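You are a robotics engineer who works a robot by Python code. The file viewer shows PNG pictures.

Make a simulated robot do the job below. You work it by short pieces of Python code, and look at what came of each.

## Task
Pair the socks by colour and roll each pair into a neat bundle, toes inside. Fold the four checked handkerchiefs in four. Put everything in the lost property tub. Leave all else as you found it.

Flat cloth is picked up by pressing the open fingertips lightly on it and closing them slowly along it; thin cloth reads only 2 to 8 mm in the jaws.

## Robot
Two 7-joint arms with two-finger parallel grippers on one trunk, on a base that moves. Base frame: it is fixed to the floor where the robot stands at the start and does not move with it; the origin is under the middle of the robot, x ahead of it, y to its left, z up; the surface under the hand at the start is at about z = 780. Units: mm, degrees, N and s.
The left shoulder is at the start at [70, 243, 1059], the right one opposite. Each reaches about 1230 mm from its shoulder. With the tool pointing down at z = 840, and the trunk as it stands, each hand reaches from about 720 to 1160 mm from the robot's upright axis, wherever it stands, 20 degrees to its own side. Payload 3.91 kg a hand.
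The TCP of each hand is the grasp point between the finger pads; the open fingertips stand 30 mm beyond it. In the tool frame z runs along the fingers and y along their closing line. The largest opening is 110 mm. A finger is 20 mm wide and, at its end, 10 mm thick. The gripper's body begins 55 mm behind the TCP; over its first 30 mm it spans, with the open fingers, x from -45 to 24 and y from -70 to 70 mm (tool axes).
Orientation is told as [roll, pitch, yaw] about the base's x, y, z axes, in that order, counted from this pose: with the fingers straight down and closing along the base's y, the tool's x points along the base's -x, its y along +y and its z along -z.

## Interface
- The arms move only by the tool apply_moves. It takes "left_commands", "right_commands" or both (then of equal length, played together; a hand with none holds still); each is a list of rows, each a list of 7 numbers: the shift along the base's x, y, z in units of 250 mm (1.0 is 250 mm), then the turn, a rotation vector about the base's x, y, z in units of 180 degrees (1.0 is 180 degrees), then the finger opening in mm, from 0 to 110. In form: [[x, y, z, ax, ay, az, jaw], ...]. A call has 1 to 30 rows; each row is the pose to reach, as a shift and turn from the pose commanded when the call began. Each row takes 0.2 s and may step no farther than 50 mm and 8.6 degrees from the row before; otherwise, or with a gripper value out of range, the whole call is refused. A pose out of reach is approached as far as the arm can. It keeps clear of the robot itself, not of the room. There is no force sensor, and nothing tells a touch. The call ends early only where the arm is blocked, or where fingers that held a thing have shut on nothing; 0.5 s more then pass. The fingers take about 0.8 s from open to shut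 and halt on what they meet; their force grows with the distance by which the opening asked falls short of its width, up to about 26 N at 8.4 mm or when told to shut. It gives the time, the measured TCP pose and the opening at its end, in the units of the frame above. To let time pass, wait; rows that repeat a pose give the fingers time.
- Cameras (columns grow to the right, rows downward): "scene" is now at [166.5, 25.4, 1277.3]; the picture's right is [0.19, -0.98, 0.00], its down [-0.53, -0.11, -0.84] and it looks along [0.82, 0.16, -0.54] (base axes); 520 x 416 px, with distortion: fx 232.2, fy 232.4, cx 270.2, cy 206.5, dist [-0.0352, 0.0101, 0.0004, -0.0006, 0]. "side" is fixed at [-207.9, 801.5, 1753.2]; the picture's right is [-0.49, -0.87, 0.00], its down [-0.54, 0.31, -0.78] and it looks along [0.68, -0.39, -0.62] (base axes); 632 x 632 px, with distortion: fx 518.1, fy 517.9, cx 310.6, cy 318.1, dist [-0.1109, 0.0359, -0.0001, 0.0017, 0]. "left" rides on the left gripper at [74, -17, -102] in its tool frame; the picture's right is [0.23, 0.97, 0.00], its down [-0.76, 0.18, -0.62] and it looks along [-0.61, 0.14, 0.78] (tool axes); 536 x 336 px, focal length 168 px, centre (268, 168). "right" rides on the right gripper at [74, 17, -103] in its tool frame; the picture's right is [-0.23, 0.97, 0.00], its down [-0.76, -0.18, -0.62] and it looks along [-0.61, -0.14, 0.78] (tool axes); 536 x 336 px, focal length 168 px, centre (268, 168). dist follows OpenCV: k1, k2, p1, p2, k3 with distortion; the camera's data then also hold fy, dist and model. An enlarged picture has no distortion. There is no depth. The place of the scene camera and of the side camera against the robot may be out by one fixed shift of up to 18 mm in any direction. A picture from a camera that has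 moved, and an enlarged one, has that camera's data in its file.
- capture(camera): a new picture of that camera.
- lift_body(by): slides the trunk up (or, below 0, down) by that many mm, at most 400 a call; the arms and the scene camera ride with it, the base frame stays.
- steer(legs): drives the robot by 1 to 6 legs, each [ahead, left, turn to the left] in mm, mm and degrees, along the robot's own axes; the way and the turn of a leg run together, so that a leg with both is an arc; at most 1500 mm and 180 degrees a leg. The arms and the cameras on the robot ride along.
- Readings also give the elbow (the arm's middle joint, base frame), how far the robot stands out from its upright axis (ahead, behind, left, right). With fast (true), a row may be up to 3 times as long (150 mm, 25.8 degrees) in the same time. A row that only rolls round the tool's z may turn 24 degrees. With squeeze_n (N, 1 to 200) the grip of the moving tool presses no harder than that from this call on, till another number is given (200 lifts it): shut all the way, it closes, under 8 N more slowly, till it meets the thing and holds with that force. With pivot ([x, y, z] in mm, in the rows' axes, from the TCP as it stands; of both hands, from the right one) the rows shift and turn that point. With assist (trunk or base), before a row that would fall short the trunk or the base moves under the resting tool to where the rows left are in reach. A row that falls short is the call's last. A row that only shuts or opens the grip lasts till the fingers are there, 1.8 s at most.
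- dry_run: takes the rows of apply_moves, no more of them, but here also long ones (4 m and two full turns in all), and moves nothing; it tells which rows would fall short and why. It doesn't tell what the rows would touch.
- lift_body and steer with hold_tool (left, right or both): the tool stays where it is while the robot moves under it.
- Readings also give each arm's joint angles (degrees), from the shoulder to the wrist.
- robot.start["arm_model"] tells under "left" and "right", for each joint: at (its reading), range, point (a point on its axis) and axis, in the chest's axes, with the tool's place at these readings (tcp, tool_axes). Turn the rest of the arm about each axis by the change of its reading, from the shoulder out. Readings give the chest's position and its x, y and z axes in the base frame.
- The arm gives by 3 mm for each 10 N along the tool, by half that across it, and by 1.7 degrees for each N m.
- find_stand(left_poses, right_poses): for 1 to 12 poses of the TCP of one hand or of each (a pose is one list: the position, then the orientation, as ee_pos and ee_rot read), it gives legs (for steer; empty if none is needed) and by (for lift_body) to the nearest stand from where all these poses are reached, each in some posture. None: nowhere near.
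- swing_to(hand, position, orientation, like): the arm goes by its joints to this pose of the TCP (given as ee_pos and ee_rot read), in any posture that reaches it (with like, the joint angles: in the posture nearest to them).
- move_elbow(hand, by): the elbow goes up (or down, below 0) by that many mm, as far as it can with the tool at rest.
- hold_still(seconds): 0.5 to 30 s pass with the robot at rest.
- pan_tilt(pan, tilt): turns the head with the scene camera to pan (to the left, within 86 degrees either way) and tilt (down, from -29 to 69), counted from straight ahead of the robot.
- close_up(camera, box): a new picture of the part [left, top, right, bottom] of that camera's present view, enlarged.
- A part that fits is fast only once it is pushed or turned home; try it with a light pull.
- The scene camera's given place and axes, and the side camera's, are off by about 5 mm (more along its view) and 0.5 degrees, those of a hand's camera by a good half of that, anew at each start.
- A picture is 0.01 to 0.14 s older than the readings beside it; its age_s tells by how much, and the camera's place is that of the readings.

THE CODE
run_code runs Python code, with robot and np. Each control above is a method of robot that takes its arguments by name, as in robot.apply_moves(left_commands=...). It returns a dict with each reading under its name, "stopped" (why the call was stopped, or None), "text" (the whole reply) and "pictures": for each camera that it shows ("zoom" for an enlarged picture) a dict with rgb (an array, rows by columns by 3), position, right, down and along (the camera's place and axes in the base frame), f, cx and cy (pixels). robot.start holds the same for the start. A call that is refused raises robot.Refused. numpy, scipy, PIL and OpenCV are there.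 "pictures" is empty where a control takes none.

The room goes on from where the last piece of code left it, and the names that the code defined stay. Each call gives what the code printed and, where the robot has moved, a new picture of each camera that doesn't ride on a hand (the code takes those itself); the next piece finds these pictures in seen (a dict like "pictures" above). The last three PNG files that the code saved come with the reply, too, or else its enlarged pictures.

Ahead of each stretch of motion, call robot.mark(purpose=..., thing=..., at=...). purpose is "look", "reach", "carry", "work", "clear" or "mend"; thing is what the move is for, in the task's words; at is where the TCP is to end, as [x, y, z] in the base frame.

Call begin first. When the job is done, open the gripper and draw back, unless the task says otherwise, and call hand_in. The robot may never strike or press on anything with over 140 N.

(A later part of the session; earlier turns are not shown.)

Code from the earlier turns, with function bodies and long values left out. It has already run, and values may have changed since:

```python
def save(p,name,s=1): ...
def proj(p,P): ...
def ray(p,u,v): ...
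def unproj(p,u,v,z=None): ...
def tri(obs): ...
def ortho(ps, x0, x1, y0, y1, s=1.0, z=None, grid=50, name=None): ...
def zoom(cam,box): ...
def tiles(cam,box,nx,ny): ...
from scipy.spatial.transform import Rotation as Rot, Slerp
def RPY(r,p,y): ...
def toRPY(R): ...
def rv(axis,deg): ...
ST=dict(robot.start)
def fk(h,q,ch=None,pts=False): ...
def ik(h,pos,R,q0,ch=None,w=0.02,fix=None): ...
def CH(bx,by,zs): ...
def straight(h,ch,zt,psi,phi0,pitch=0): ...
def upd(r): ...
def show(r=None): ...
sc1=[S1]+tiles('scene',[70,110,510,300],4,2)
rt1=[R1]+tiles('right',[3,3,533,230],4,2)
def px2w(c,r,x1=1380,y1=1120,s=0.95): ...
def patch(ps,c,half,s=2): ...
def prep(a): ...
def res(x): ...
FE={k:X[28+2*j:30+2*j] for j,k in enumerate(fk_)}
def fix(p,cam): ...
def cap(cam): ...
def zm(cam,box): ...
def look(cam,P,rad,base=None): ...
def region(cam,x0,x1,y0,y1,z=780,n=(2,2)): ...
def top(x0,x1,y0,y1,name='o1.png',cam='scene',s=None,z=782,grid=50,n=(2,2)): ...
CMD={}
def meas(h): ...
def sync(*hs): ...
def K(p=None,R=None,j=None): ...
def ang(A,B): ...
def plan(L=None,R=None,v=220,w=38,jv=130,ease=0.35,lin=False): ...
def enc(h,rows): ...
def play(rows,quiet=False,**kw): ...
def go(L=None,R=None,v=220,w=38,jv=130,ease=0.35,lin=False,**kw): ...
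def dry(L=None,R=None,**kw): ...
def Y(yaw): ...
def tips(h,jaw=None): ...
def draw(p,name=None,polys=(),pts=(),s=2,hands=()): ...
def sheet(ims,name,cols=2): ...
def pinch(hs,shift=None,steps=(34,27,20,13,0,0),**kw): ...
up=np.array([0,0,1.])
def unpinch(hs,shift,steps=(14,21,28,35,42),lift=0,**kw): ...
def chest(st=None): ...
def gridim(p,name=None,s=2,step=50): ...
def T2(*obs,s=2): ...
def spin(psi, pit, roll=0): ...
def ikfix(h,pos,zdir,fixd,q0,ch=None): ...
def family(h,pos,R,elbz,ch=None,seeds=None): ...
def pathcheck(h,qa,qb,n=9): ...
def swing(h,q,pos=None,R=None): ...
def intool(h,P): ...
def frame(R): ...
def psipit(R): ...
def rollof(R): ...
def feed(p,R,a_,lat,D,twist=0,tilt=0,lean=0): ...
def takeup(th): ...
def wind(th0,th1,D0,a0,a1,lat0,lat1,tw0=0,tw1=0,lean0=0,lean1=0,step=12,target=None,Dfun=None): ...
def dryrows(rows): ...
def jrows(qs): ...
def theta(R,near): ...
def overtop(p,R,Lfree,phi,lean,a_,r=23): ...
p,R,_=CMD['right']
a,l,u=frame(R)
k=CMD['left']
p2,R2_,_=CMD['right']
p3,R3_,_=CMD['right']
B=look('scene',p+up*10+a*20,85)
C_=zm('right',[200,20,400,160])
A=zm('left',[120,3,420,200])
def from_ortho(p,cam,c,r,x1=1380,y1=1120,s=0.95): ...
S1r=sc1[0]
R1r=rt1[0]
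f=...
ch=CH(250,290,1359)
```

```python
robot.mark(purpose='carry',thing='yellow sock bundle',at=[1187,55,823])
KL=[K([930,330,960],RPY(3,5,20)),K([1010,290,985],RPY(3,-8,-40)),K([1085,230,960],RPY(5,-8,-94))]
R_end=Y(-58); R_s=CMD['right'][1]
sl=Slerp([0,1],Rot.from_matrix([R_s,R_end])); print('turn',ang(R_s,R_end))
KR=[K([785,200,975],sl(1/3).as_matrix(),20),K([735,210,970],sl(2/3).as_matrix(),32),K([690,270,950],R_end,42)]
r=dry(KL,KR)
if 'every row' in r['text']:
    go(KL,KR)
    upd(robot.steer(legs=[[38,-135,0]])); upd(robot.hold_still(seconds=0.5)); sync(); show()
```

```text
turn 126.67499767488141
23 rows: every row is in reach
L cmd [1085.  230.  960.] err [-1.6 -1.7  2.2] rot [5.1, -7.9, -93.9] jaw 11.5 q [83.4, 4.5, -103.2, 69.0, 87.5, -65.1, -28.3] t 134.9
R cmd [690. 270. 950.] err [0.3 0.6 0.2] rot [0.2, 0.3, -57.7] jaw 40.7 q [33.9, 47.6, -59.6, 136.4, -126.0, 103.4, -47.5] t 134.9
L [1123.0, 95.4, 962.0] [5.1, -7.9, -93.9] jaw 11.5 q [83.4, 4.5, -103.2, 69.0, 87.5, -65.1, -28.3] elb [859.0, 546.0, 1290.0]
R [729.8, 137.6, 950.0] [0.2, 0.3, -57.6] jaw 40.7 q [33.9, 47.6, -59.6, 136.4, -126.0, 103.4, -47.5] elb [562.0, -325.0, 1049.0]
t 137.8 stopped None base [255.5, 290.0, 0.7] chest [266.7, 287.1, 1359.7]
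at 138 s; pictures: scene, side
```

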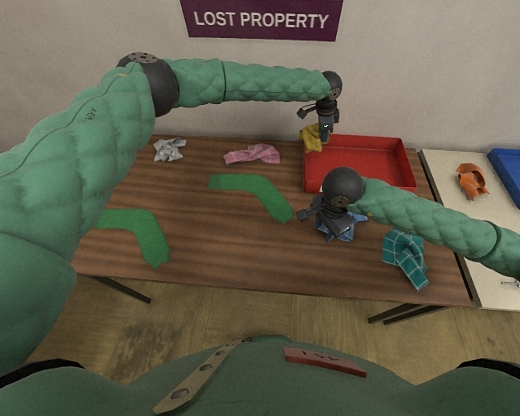

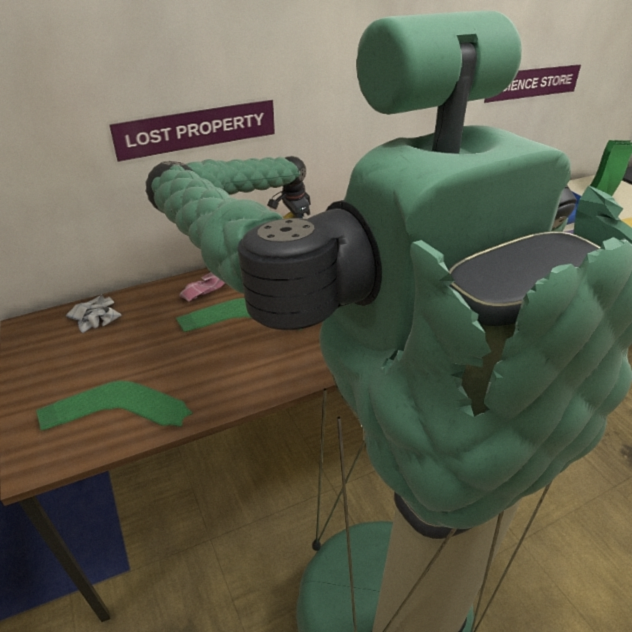

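```python
KL=[K([1185,50,920],RPY(10,-8,-94)),K([1208,44,856],RPY(14,-8,-94)),K([1200,45,836],RPY(22,-8,-94)),K([1184,46,823],RPY(30,-8,-94))]
r=dry(KL)
if 'every row' in r['text']:
    go(KL,v=[130,110,50,50])
    B=look('scene',[1180,80,810],90); A=zm('left',[100,3,440,220])
    sheet([draw(x,s=1.35) for x in (A,B)],'z1.png')
```

```text
8 rows: every row is in reach
L cmd [1184.   46.  823.] err [-0.8 -0.6  0.5] rot [30.0, -8.0, -94.0] jaw 11.1 q [76.8, -5.7, -115.7, 54.6, 61.1, -43.7, -10.2] t 141.4
at 142 s; pictures: scene, side, z1.png
```

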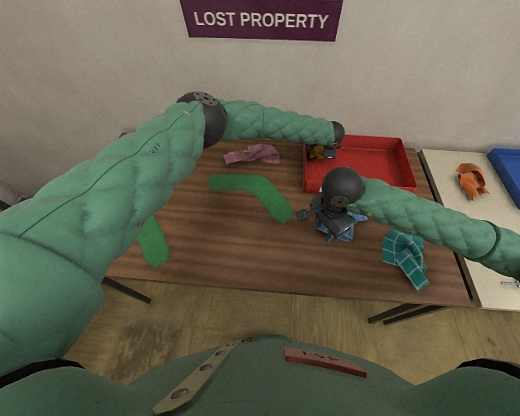

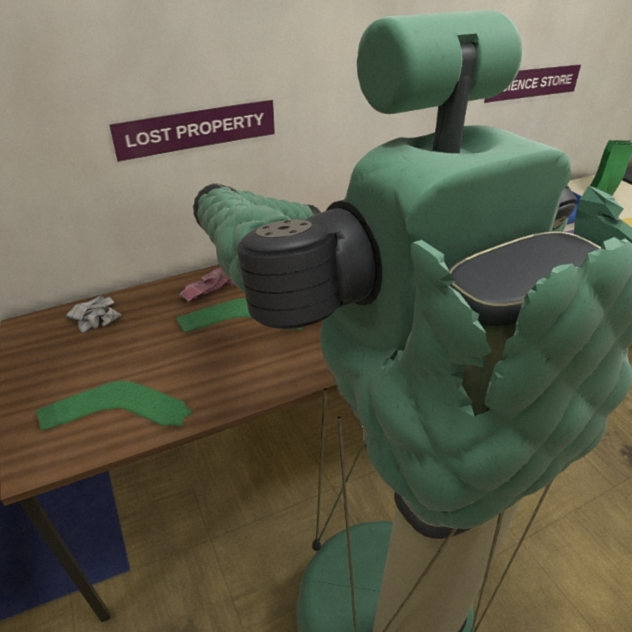

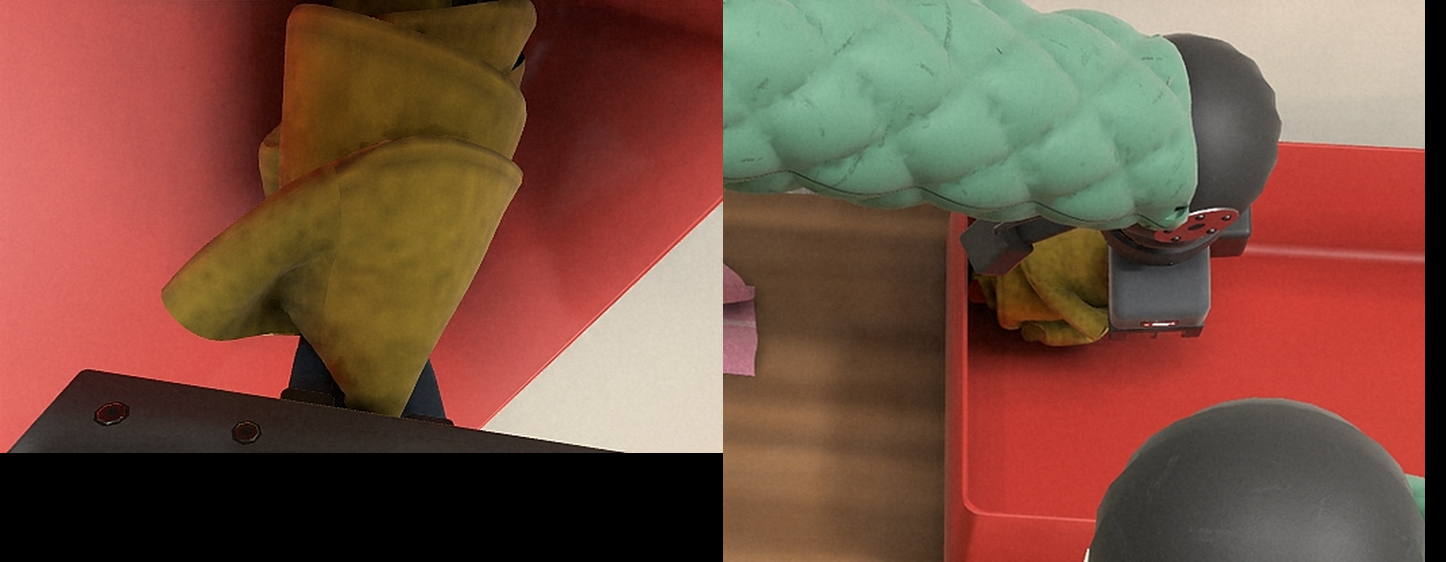

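```python
Rk=RPY(43,-2,-94); pk=np.array([1177,45,821.])
go([K(pk,Rk)],v=40,w=25)
robot.mark(purpose='clear',thing='yellow sock bundle',at=[1150,0,960])
yA=Rk[:,1]; print(yA)
play({'left':[[pk+yA*(j-11)/2*0.9,Rk,j] for j in (20,30,40,48)]})
pk2=CMD['left'][0]
go([K(pk2+[-3,-25,1]),K(pk2+[-8,-52,10]),K([1150,-5,900],RPY(30,0,-100)),K([1060,120,990],RPY(10,0,-120),42)],v=[60,80,150,200])
B=look('scene',[1180,80,810],80); A=look('left',[1180,80,810],90)
sheet([draw(x,s=1.35) for x in (A,B)],'z1.png')
```

```text
L cmd [1177.   45.  821.] err [-0.8 -0.6  0.8] rot [43.1, -2.1, -93.9] jaw 11.1 q [78.0, -7.4, -122.0, 58.6, 41.4, -48.0, 8.5] t 143.0
[ 0.7 -0.   0.7]
L cmd [1189.2   44.5  832.3] err [-1.  -0.2  0.5] rot [43.2, -2.0, -93.9] jaw 48.5 q [78.4, -7.5, -121.3, 57.3, 42.5, -47.6, 6.6] t 144.4
L cmd [1060.  120.  990.] err [-0.6  0.7  0.1] rot [9.9, 0.1, -119.9] jaw 42.2 q [88.4, 9.1, -106.8, 84.3, 81.8, -65.8, -42.1] t 148.2
at 148 s; pictures: scene, side, z1.png
```

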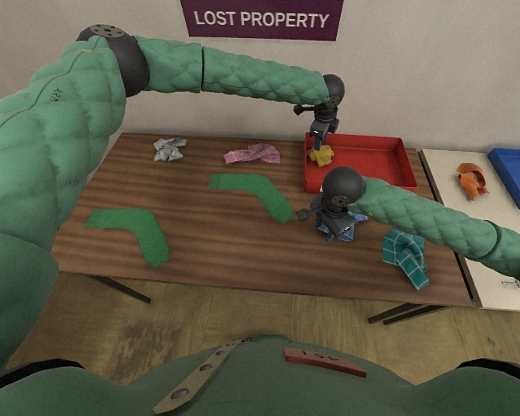

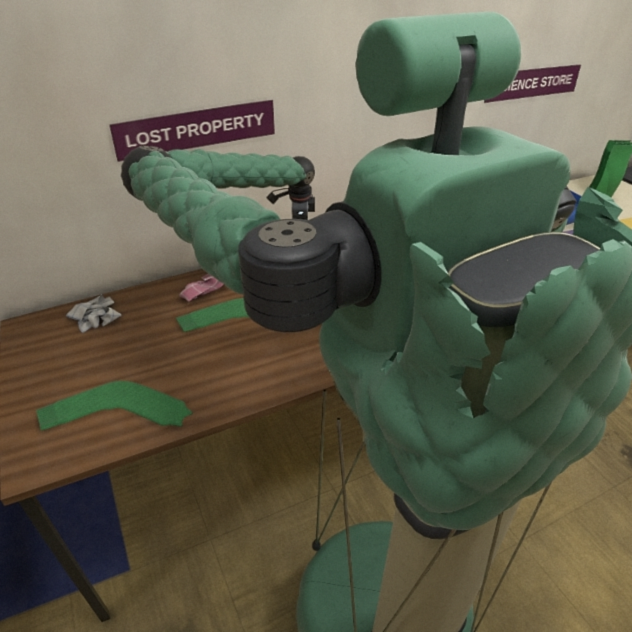

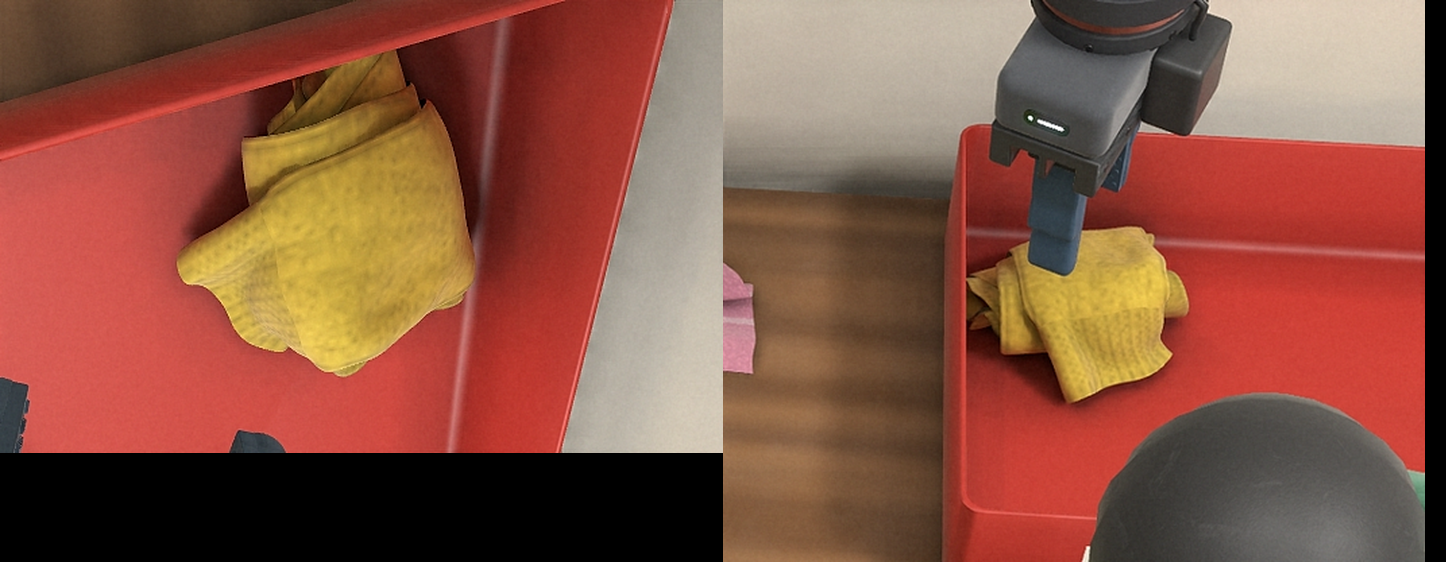

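```python
A=look('left',[1180,80,810],80); B=look('scene',[1180,80,810],60)
i1,_=ortho([A],1080,1270,-20,170,s=3.5,z=810,grid=20); i2,_=ortho([B],1080,1270,-20,170,s=3.5,z=810,grid=20)
sheet([i1,i2],'o1.png'); gridim(A,'z1.png'); gridim(B,'z2.png')
```

```text
at 148 s; pictures: o1.png, z1.png, z2.png
```

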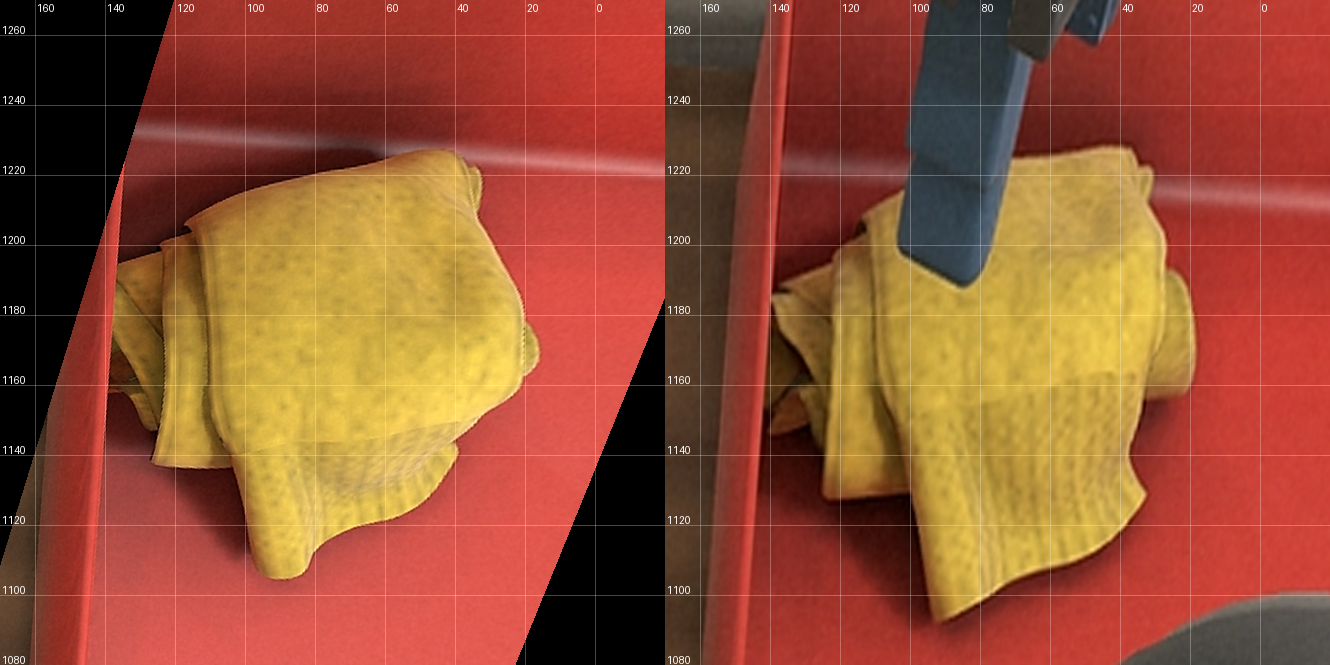

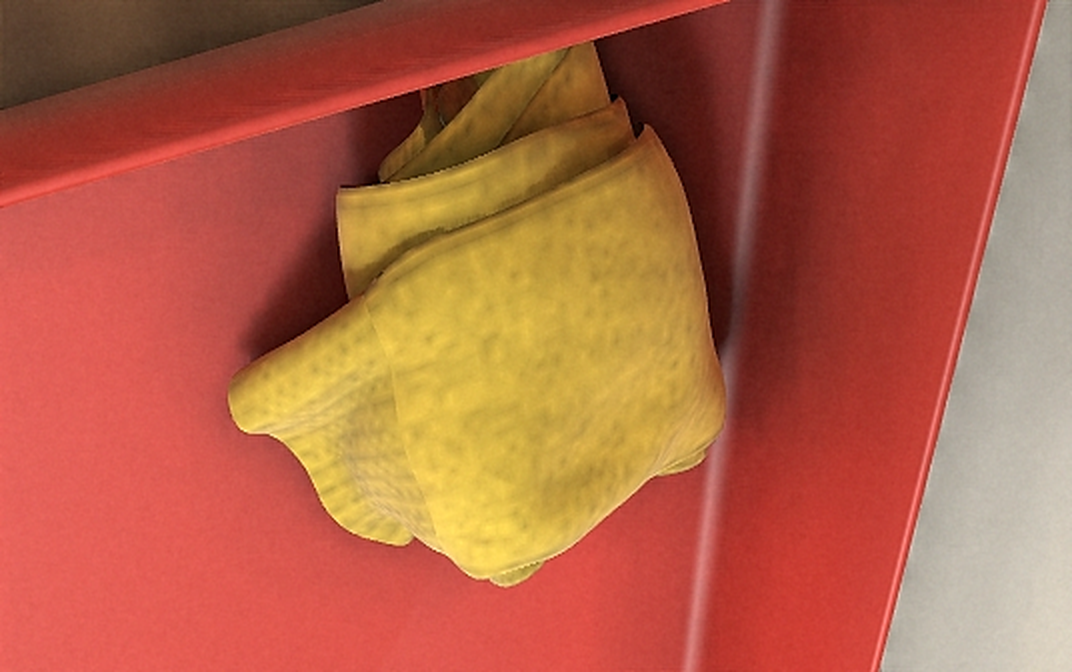

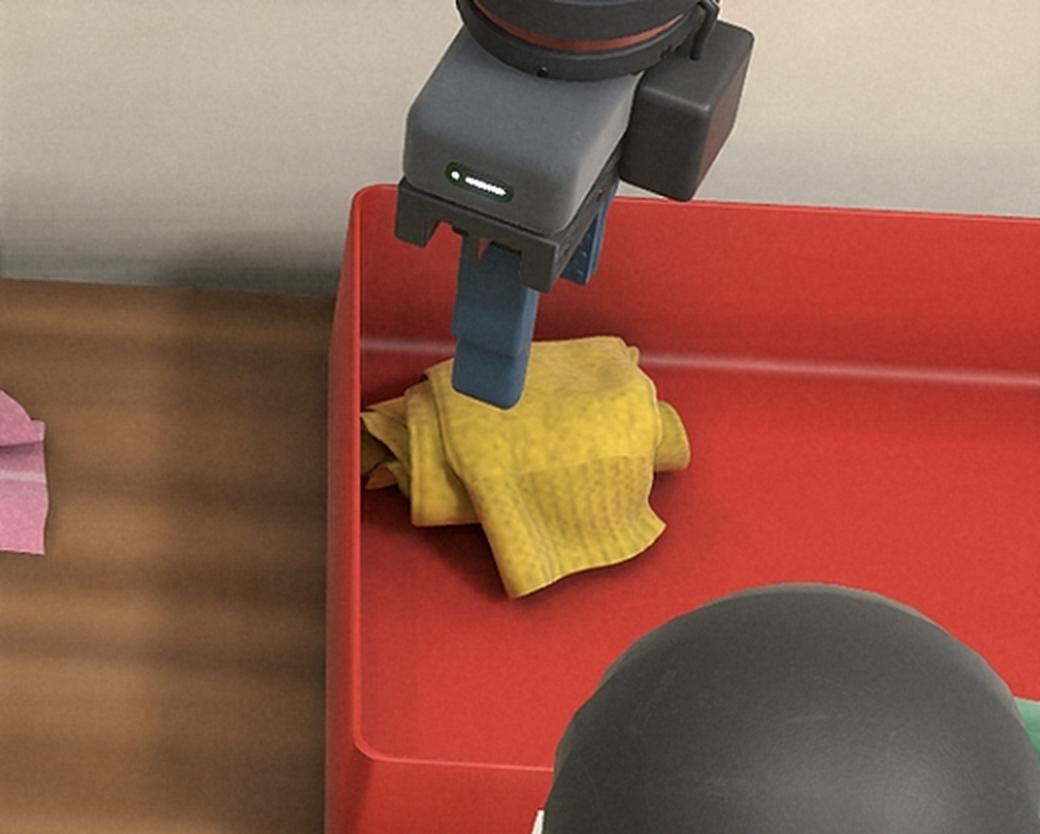

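```python
pL=np.array([859,957.]); pR=np.array([709.5,680])
KL=[K([960,560,1010],Y(-150),42),K([875,900,900],Y(-174),42),K([*pL,835],Y(-177),42)]
KR=[K([715,380,940],Y(-57),42),K([710,640,885],Y(-56.5),42),K([*pR,835],Y(-56.5),42)]
r=dry(KL,KR)
if 'every row' in r['text']:
    robot.mark(purpose='reach',thing='green sock',at=[*pL,812])
    go(KL,KR)
    a_=look('left',[*pL,785],90); b_=look('right',[*pR,785],90)
    fp=[[*FE[k],783] for k in ('gBc1','gBc2','gBt1','gBt2')]
    sheet([draw(x,pts=fp,hands=('left','right'),s=1.4) for x in (a_,b_)],'z1.png')
```

```text
23 rows: every row is in reach
L cmd [859. 957. 835.] err [-0.2  0.   0.6] rot [0.2, 0.1, -176.8] jaw 42.2 q [85.8, 77.6, -122.1, 96.6, 83.7, -53.8, -156.0] t 154.0
R cmd [709.5 680.  835. ] err [ 0.1 -0.3  0.4] rot [-0.2, -0.1, -56.7] jaw 40.7 q [51.7, -8.9, -92.2, 88.2, -128.3, 92.5, -25.7] t 154.0
at 154 s; pictures: scene, side, z1.png
```

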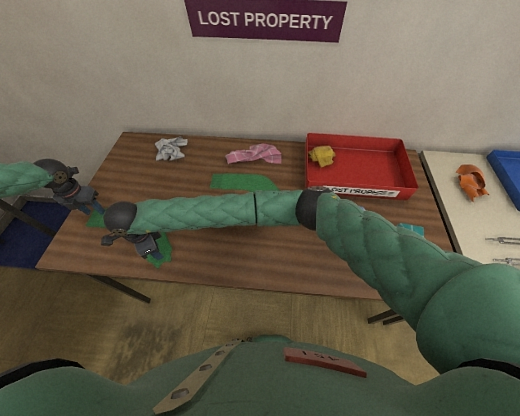

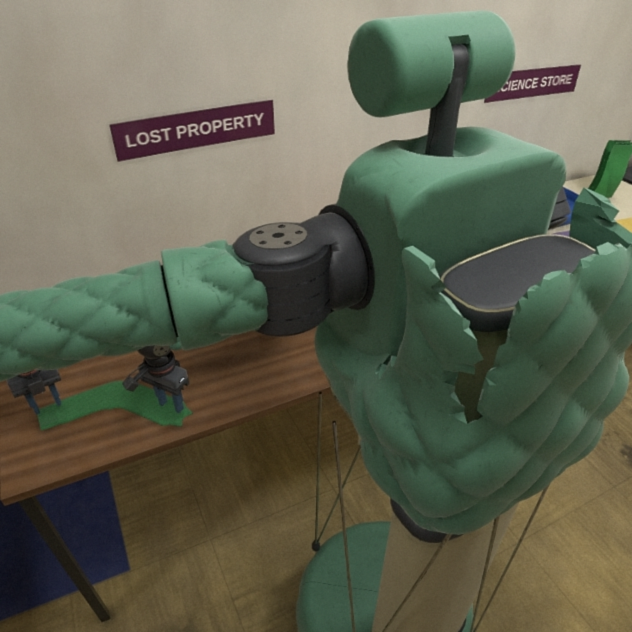

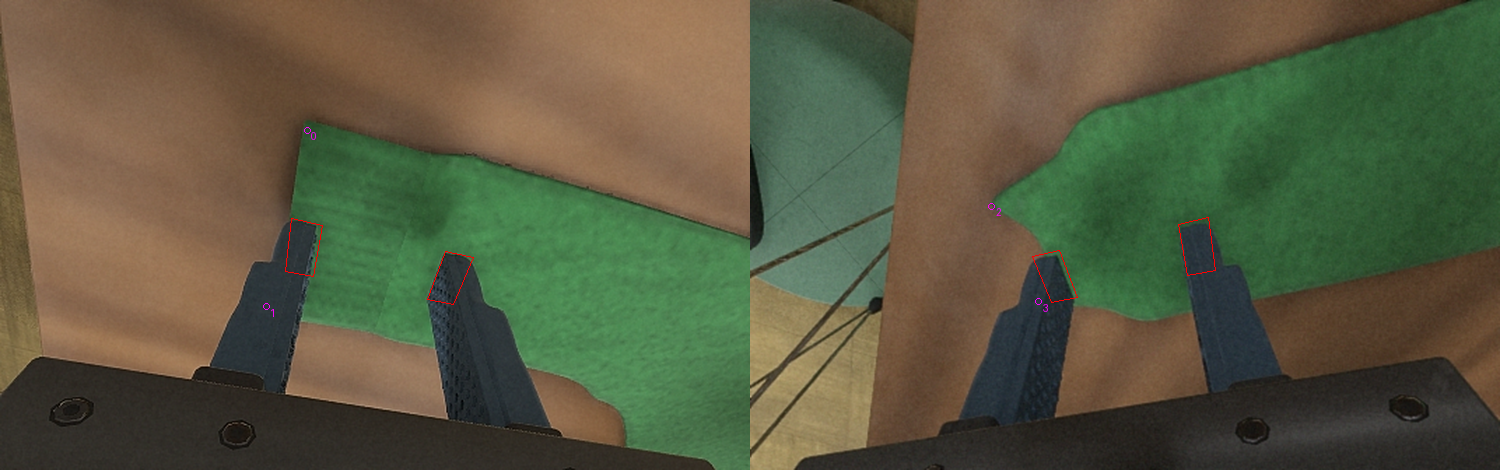

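```python
go([K([*pL,811])],[K([*pR,811])],v=50)
dLegG=np.array([0.012,-1.]); dFootG=np.array([0.834,0.552])
pinch(('left','right'),{'left':dLegG,'right':dFootG})
a_=look('left',CMD['left'][0]-[0,0,25],60); b_=look('right',CMD['right'][0]-[0,0,25],60)
sheet([draw(x,s=1.3) for x in (a_,b_)],'z1.png')
```

```text
L cmd [859. 957. 811.] err [-0.7 -0.2  1.7] rot [0.2, 0.1, -176.9] jaw 42.2 q [86.2, 76.0, -125.2, 95.1, 84.2, -51.0, -155.8] t 155.3
R cmd [709.5 680.  811. ] err [-0.4 -0.7  1.7] rot [-0.1, -0.1, -56.7] jaw 40.7 q [51.0, -8.9, -93.3, 86.8, -129.0, 90.8, -26.2] t 155.3
L cmd [859.2 939.  811. ] err [0.1 0.2 1.6] rot [0.2, 0.2, -176.9] jaw 4.4 q [85.8, 75.4, -124.8, 96.5, 83.0, -51.2, -153.5] t 156.8
R cmd [724.5 689.9 811. ] err [-1.2  0.2  1.7] rot [-0.2, -0.1, -56.6] jaw 4.1 q [51.6, -10.0, -92.9, 84.0, -128.3, 90.2, -27.9] t 156.8
at 157 s; pictures: scene, side, z1.png
```

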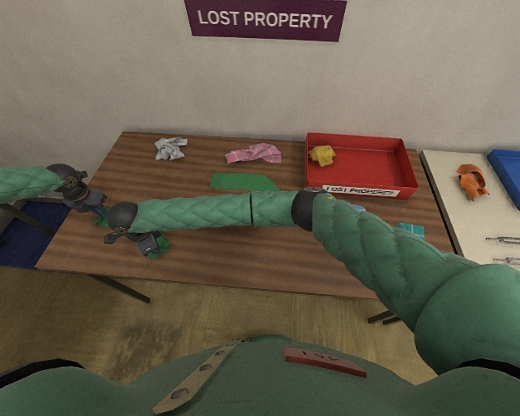

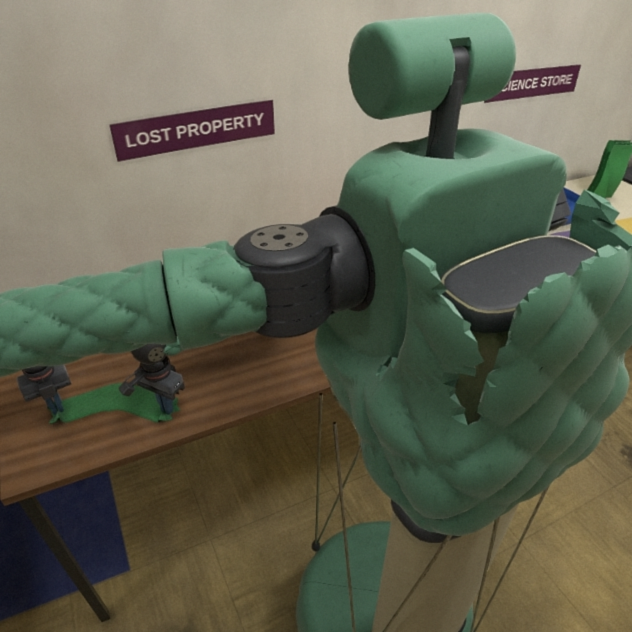

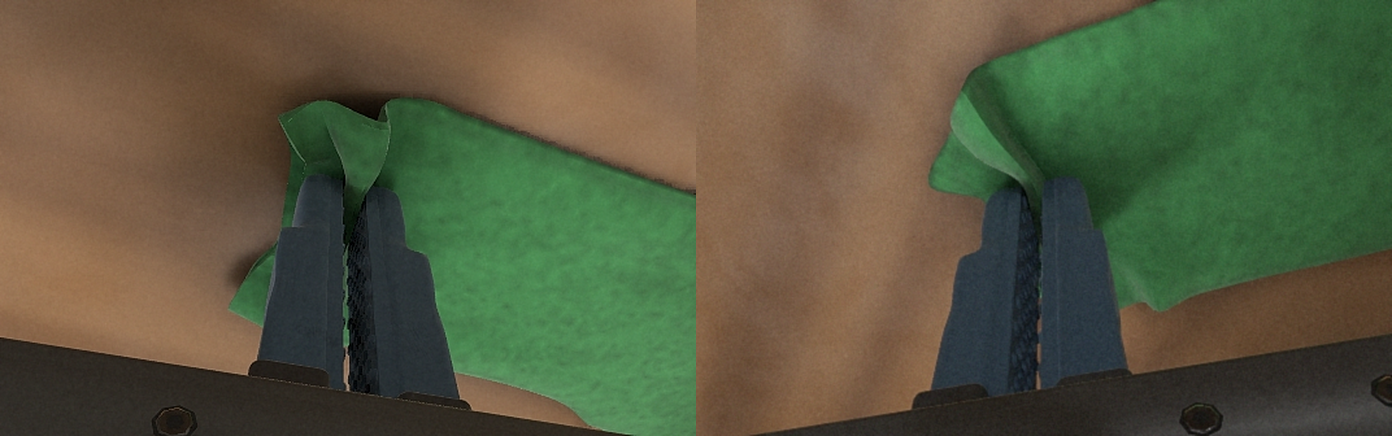

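```python
Bp=np.array([[891,991],[813,992],[659,673],[685,636.7]]); Ap=np.array([FE[k] for k in ('gAc1','gAc2','gAt1','gAt2')])
b0=Bp-Bp.mean(0); a0=Ap-Ap.mean(0); dth=np.degrees(np.arctan2((b0[:,0]*a0[:,1]-b0[:,1]*a0[:,0]).sum(),(b0*a0).sum())); Rz=rv([0,0,1],dth)
TF=lambda P: Rz@(P-np.r_[Bp.mean(0),0])+np.r_[Ap.mean(0),0]
print(dth,[TF(np.r_[b,0])[:2]-a for a,b in zip(Ap,Bp)])
n0=np.array([0.88,-0.475,0]); n1=Rz@n0
ks={}
for h in ('left','right'):
    g,R_,_=CMD[h]; t=TF(g)
    ks[h]=[K(g+up*70+n0*15),K(g+(t-g)*.14+up*135+n0*45),K(g+(t-g)*.85+up*135+n1*55,Rz@R_),K(t+up*108+n1*55)]+[K(t+up*(5+115*np.sin(np.radians(a)))+n1*115*(1-np.cos(np.radians(a)))) for a in (45,30,15,0)]
robot.mark(purpose='carry',thing='green sock',at=list(map(float,ks['left'][-1][0])))
go(ks['left'][:4],ks['right'][:4],v=[150,150,170,110])
go(ks['left'][4:],ks['right'][4:],v=90)
ps=top(800,1120,170,600)
a_=cap('left'); b_=cap('right'); sheet([draw(x,s=1.3) for x in (a_,b_)],'z1.png')
```

```text
-2.1653392164226046 [array([ 1.2, -0.8]), array([0.1, 4. ]), array([-0.9, -1.6]), array([-0.4, -1.5])]
L cmd [1089.2  473.   919. ] err [-0.6 -0.5  0.3] rot [0.2, 0.2, -179.2] jaw 4.4 q [88.6, 34.5, -114.4, 89.0, 88.6, -64.3, -124.6] t 162.4
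R cmd [945.2 229.2 919. ] err [-0.5 -0.8  0.2] rot [-0.2, -0.1, -58.4] jaw 4.1 q [59.3, 35.3, -78.6, 107.2, -116.2, 90.5, -51.7] t 162.4
L cmd [1041.9  500.9  816. ] err [-1.   0.2 -0.1] rot [0.2, -0.1, -179.2] jaw 4.4 q [82.3, 36.1, -117.7, 89.6, 82.5, -57.5, -122.5] t 164.7
R cmd [897.8 257.1 816. ] err [-0.2 -0.2  0.5] rot [-0.3, -0.1, -58.4] jaw 4.1 q [53.0, 32.6, -83.4, 105.0, -123.9, 84.9, -48.8] t 164.7
at 165 s; pictures: scene, side, o1.png, z1.png
```

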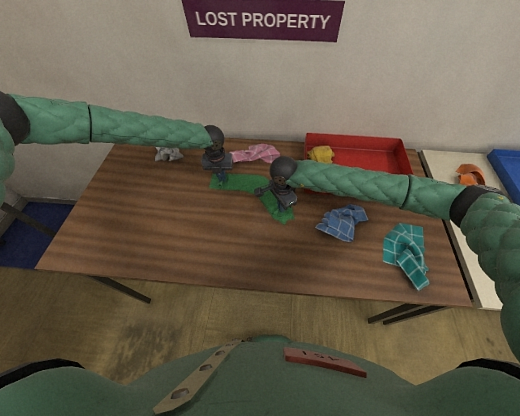

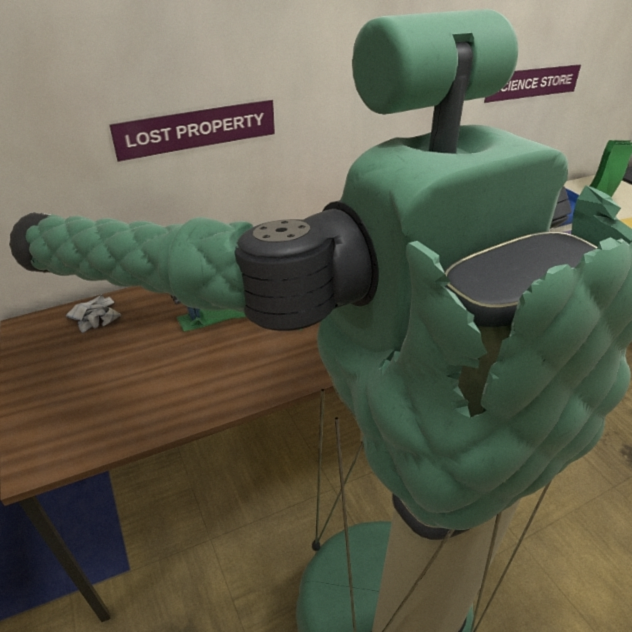

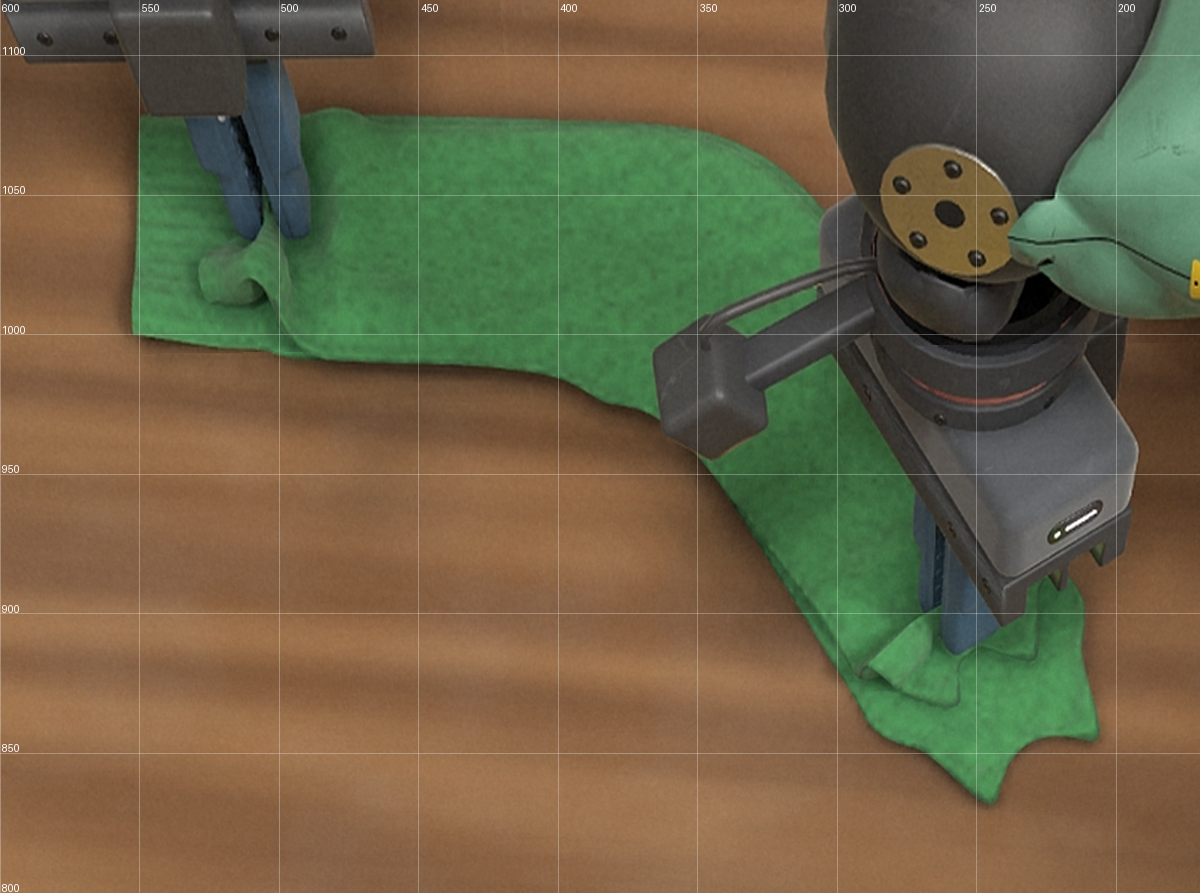

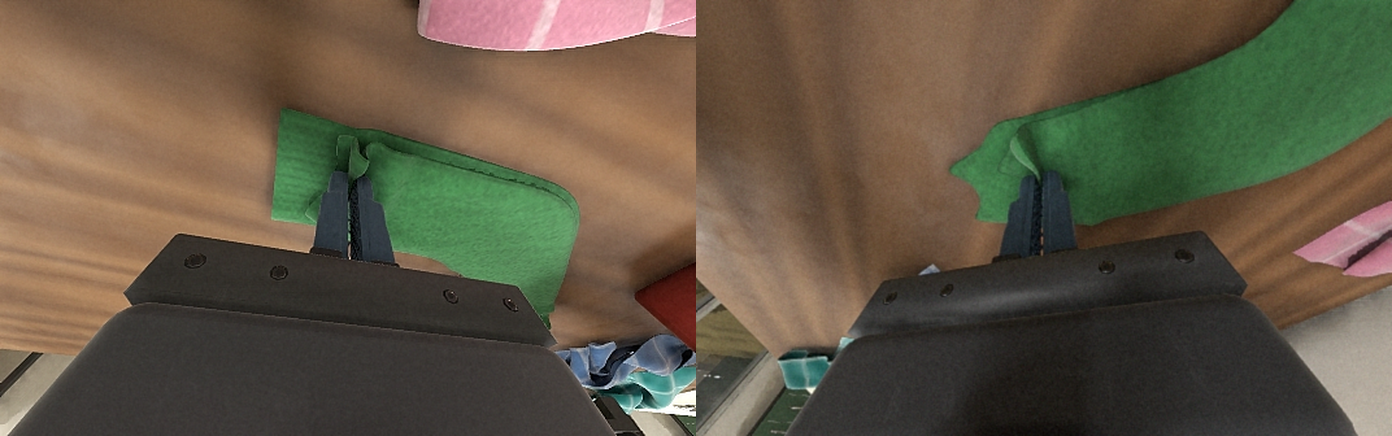

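```python
dL2=(Rz@np.r_[dLegG,0])[:2]; dF2=(Rz@np.r_[dFootG,0])[:2]
robot.mark(purpose='clear',thing='green sock',at=[850,190,900])
unpinch(('left','right'),{'left':dL2,'right':dF2},lift=1.)
robot.mark(purpose='reach',thing='green pair of socks',at=[1033,515,812])
Rl=rv([1,0,0],-2.5)@Y(-181)
go([K([1038,517,828],None,48),K([1033,515,824],Rl,54)],[K(CMD['right'][0]+[0,-3,35]),K([860,205,890])],v=100)
a_=look('left',CMD['left'][0]-[0,0,35],70); b_=look('scene',[1033,520,790],60); sheet([draw(x,s=1.3,hands=['left']) for x in (a_,b_)],'z1.png')
```

```text
L cmd [1042.3  518.9  816.8] err [-1.1  0.1  0.1] rot [-0.1, -0.3, -179.2] jaw 42.5 q [82.4, 37.4, -117.6, 89.6, 82.7, -57.8, -123.9] t 166.3
R cmd [882.5 247.8 816.8] err [-1.3 -0.1  0.1] rot [0.1, -0.4, -58.9] jaw 41.8 q [52.4, 34.1, -83.7, 107.5, -125.0, 84.9, -47.3] t 166.3
L cmd [1033.  515.  824.] err [-0.7  0.4 -0.3] rot [2.8, -0.1, 179.0] jaw 52.5 q [82.0, 39.0, -116.4, 91.4, 83.4, -56.5, -126.2] t 168.0
R cmd [860. 205. 890.] err [-0.3 -0.4 -0.2] rot [0.1, -0.4, -58.8] jaw 41.4 q [54.9, 40.4, -81.3, 116.7, -121.0, 88.8, -46.0] t 168.0
at 168 s; pictures: scene, side, z1.png
```

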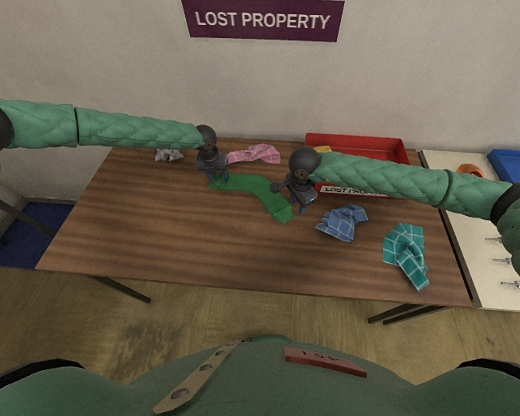

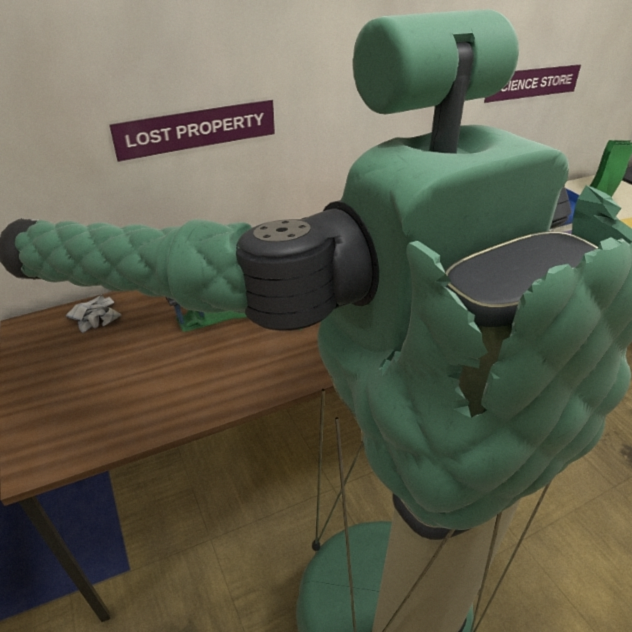

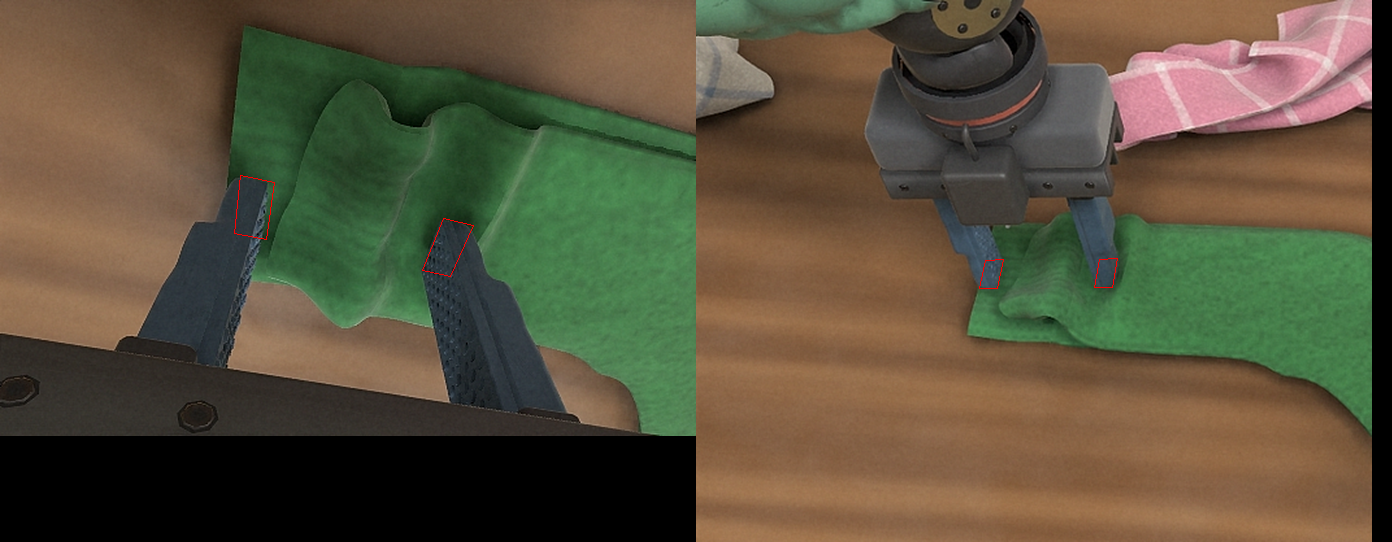

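```python
go([K([1033,515,811.8])],v=50)
pinch(('left',),{'left':dL2*0.6},steps=(46,38,30,22,14,0,0))
qW=np.array([66.2,56.4,-104.6,119.5,-150,0,-156])
pw,Rw=fk('right',qW); print(pw,psipit(Rw),rollof(Rw))
pathcheck('right',ST['right_joint angles'],qW,5)
a_=look('left',CMD['left'][0]-[0,0,25],60); b_=look('scene',[1033,510,790],60); sheet([draw(x,s=1.3) for x in (a_,b_)],'z1.png')
if ST['left_gripper_width']>6:
    robot.mark(purpose='reach',thing='toes of the green pair',at=list(map(float,pw)))
    swing('right',qW)
```

```text
L cmd [1033.   515.   811.8] err [-0.6 -0.1  2.3] rot [2.7, -0.1, 179.1] jaw 52.5 q [81.2, 38.6, -116.4, 90.7, 82.9, -56.0, -126.2] t 168.9
L cmd [1032.6  500.6  811.8] err [-0.4  0.8  2.1] rot [2.4, 0.0, 178.9] jaw 7.0 q [81.7, 37.4, -117.0, 90.8, 82.9, -56.0, -125.0] t 170.3
[867.7 211.4 938.5] (np.float64(71.6621782153838), np.float64(22.130572011729623)) -5.171382106716583
0.00 [858.5 204.8 890.8] dev 0 minz 861 maxy 295 wrist [ 857.7  205.8 1080.7]
0.25 [887.2 215.8 879.6] dev 33 minz 830 maxy 281 wrist [ 849.6  170.1 1060.1]
0.50 [902.6 222.3 887.2] dev 47 minz 830 maxy 298 wrist [ 839.8  130.6 1041.3]
0.75 [897.  222.  908.8] dev 37 minz 868 maxy 288 wrist [ 827.6   88.3 1024.6]
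1.00 [867.7 211.4 938.5] dev 0 minz 887 maxy 257 wrist [ 812.4   44.4 1010.1]
right swing None [868.1 210.8 938.2] q [66.8, 56.4, -105.2, 119.5, -153.9, -0.1, -151.6] wanted [  66.2   56.4 -104.6  119.5 -150.     0.  -156. ] t 173.8
at 174 s; pictures: scene, side, z1.png
```

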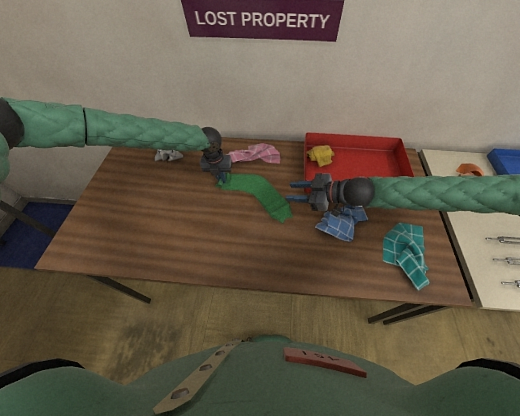

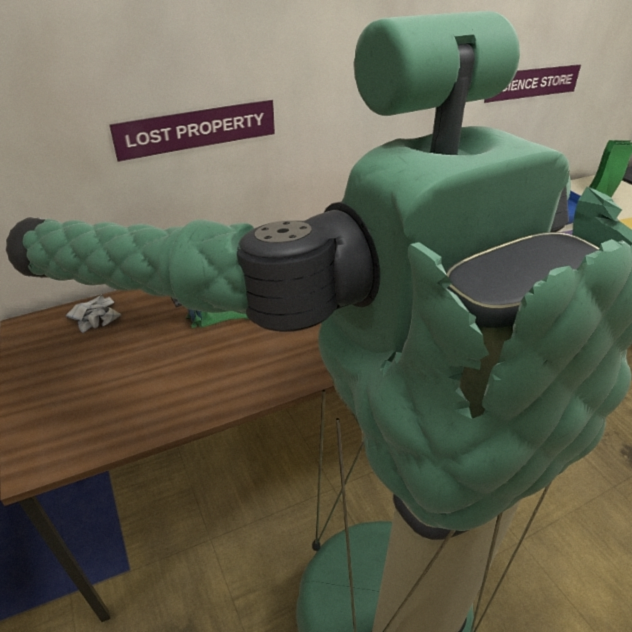

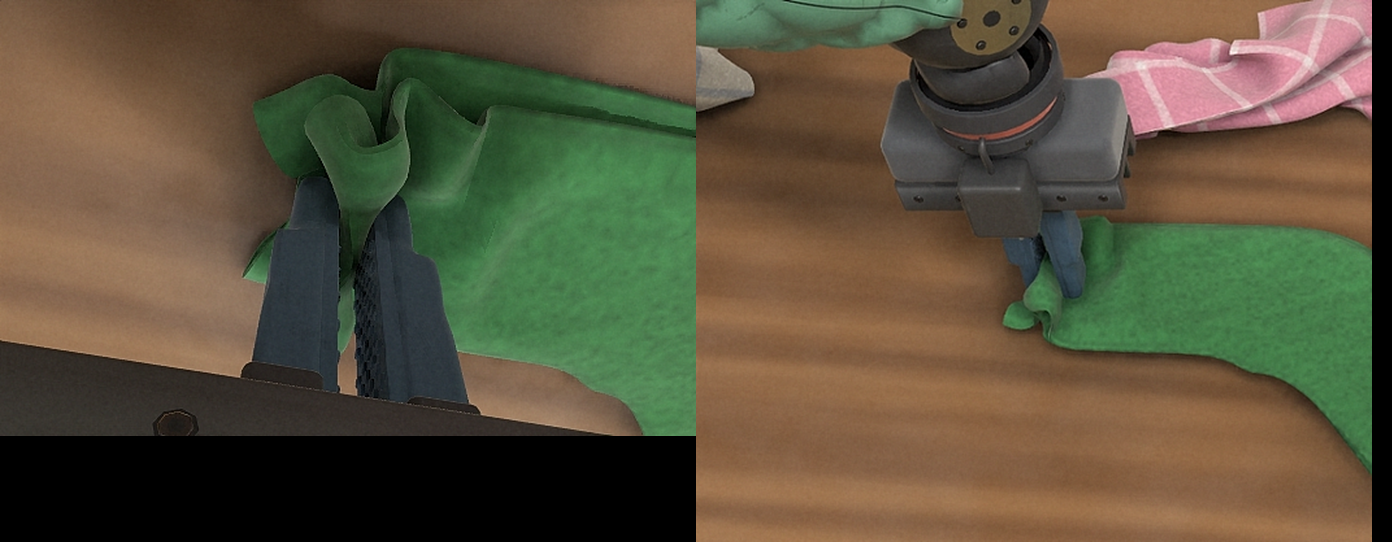

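```python
robot.mark(purpose='carry',thing='green pair of socks',at=[856,335,1250])
KL=[K([1025,478,900],Y(-170)),K([975,445,1060],Y(-125)),K([895,425,1225],Y(-55)),K([856,335,1250],Y(-8))]
KR=[K(j=42),K(j=50),K(j=70),K(j=90)]
r=dry(KL,KR,v=170,w=33,ease=0.9)
if 'every row' in r['text']:
    go(KL,KR,v=170,w=33,ease=0.9); upd(robot.hold_still(seconds=3))
    A=look('left',[890,280,980],110); B=look('scene',[890,280,1000],120); C_=look('right',[890,280,960],100)
    sheet([draw(x,s=1.3) for x in (A,B,C_,cap('left'))],'z1.png')
```

```text
32 rows: every row is in reach
L cmd [ 856.  335. 1250.] err [-0.3 -0.6 -0. ] rot [0.2, 0.1, -7.9] jaw 6.7 q [115.0, 34.5, -107.3, 122.7, 105.6, -77.2, 74.8] t 182.3
R cmd [868.1 210.8 938.2] err [-0.1  0.   0.6] rot [-11.8, -67.4, 84.8] jaw 88.4 q [66.9, 56.3, -105.3, 119.4, -153.9, -0.3, -151.6] t 182.3
at 185 s; pictures: scene, side, z1.png
```

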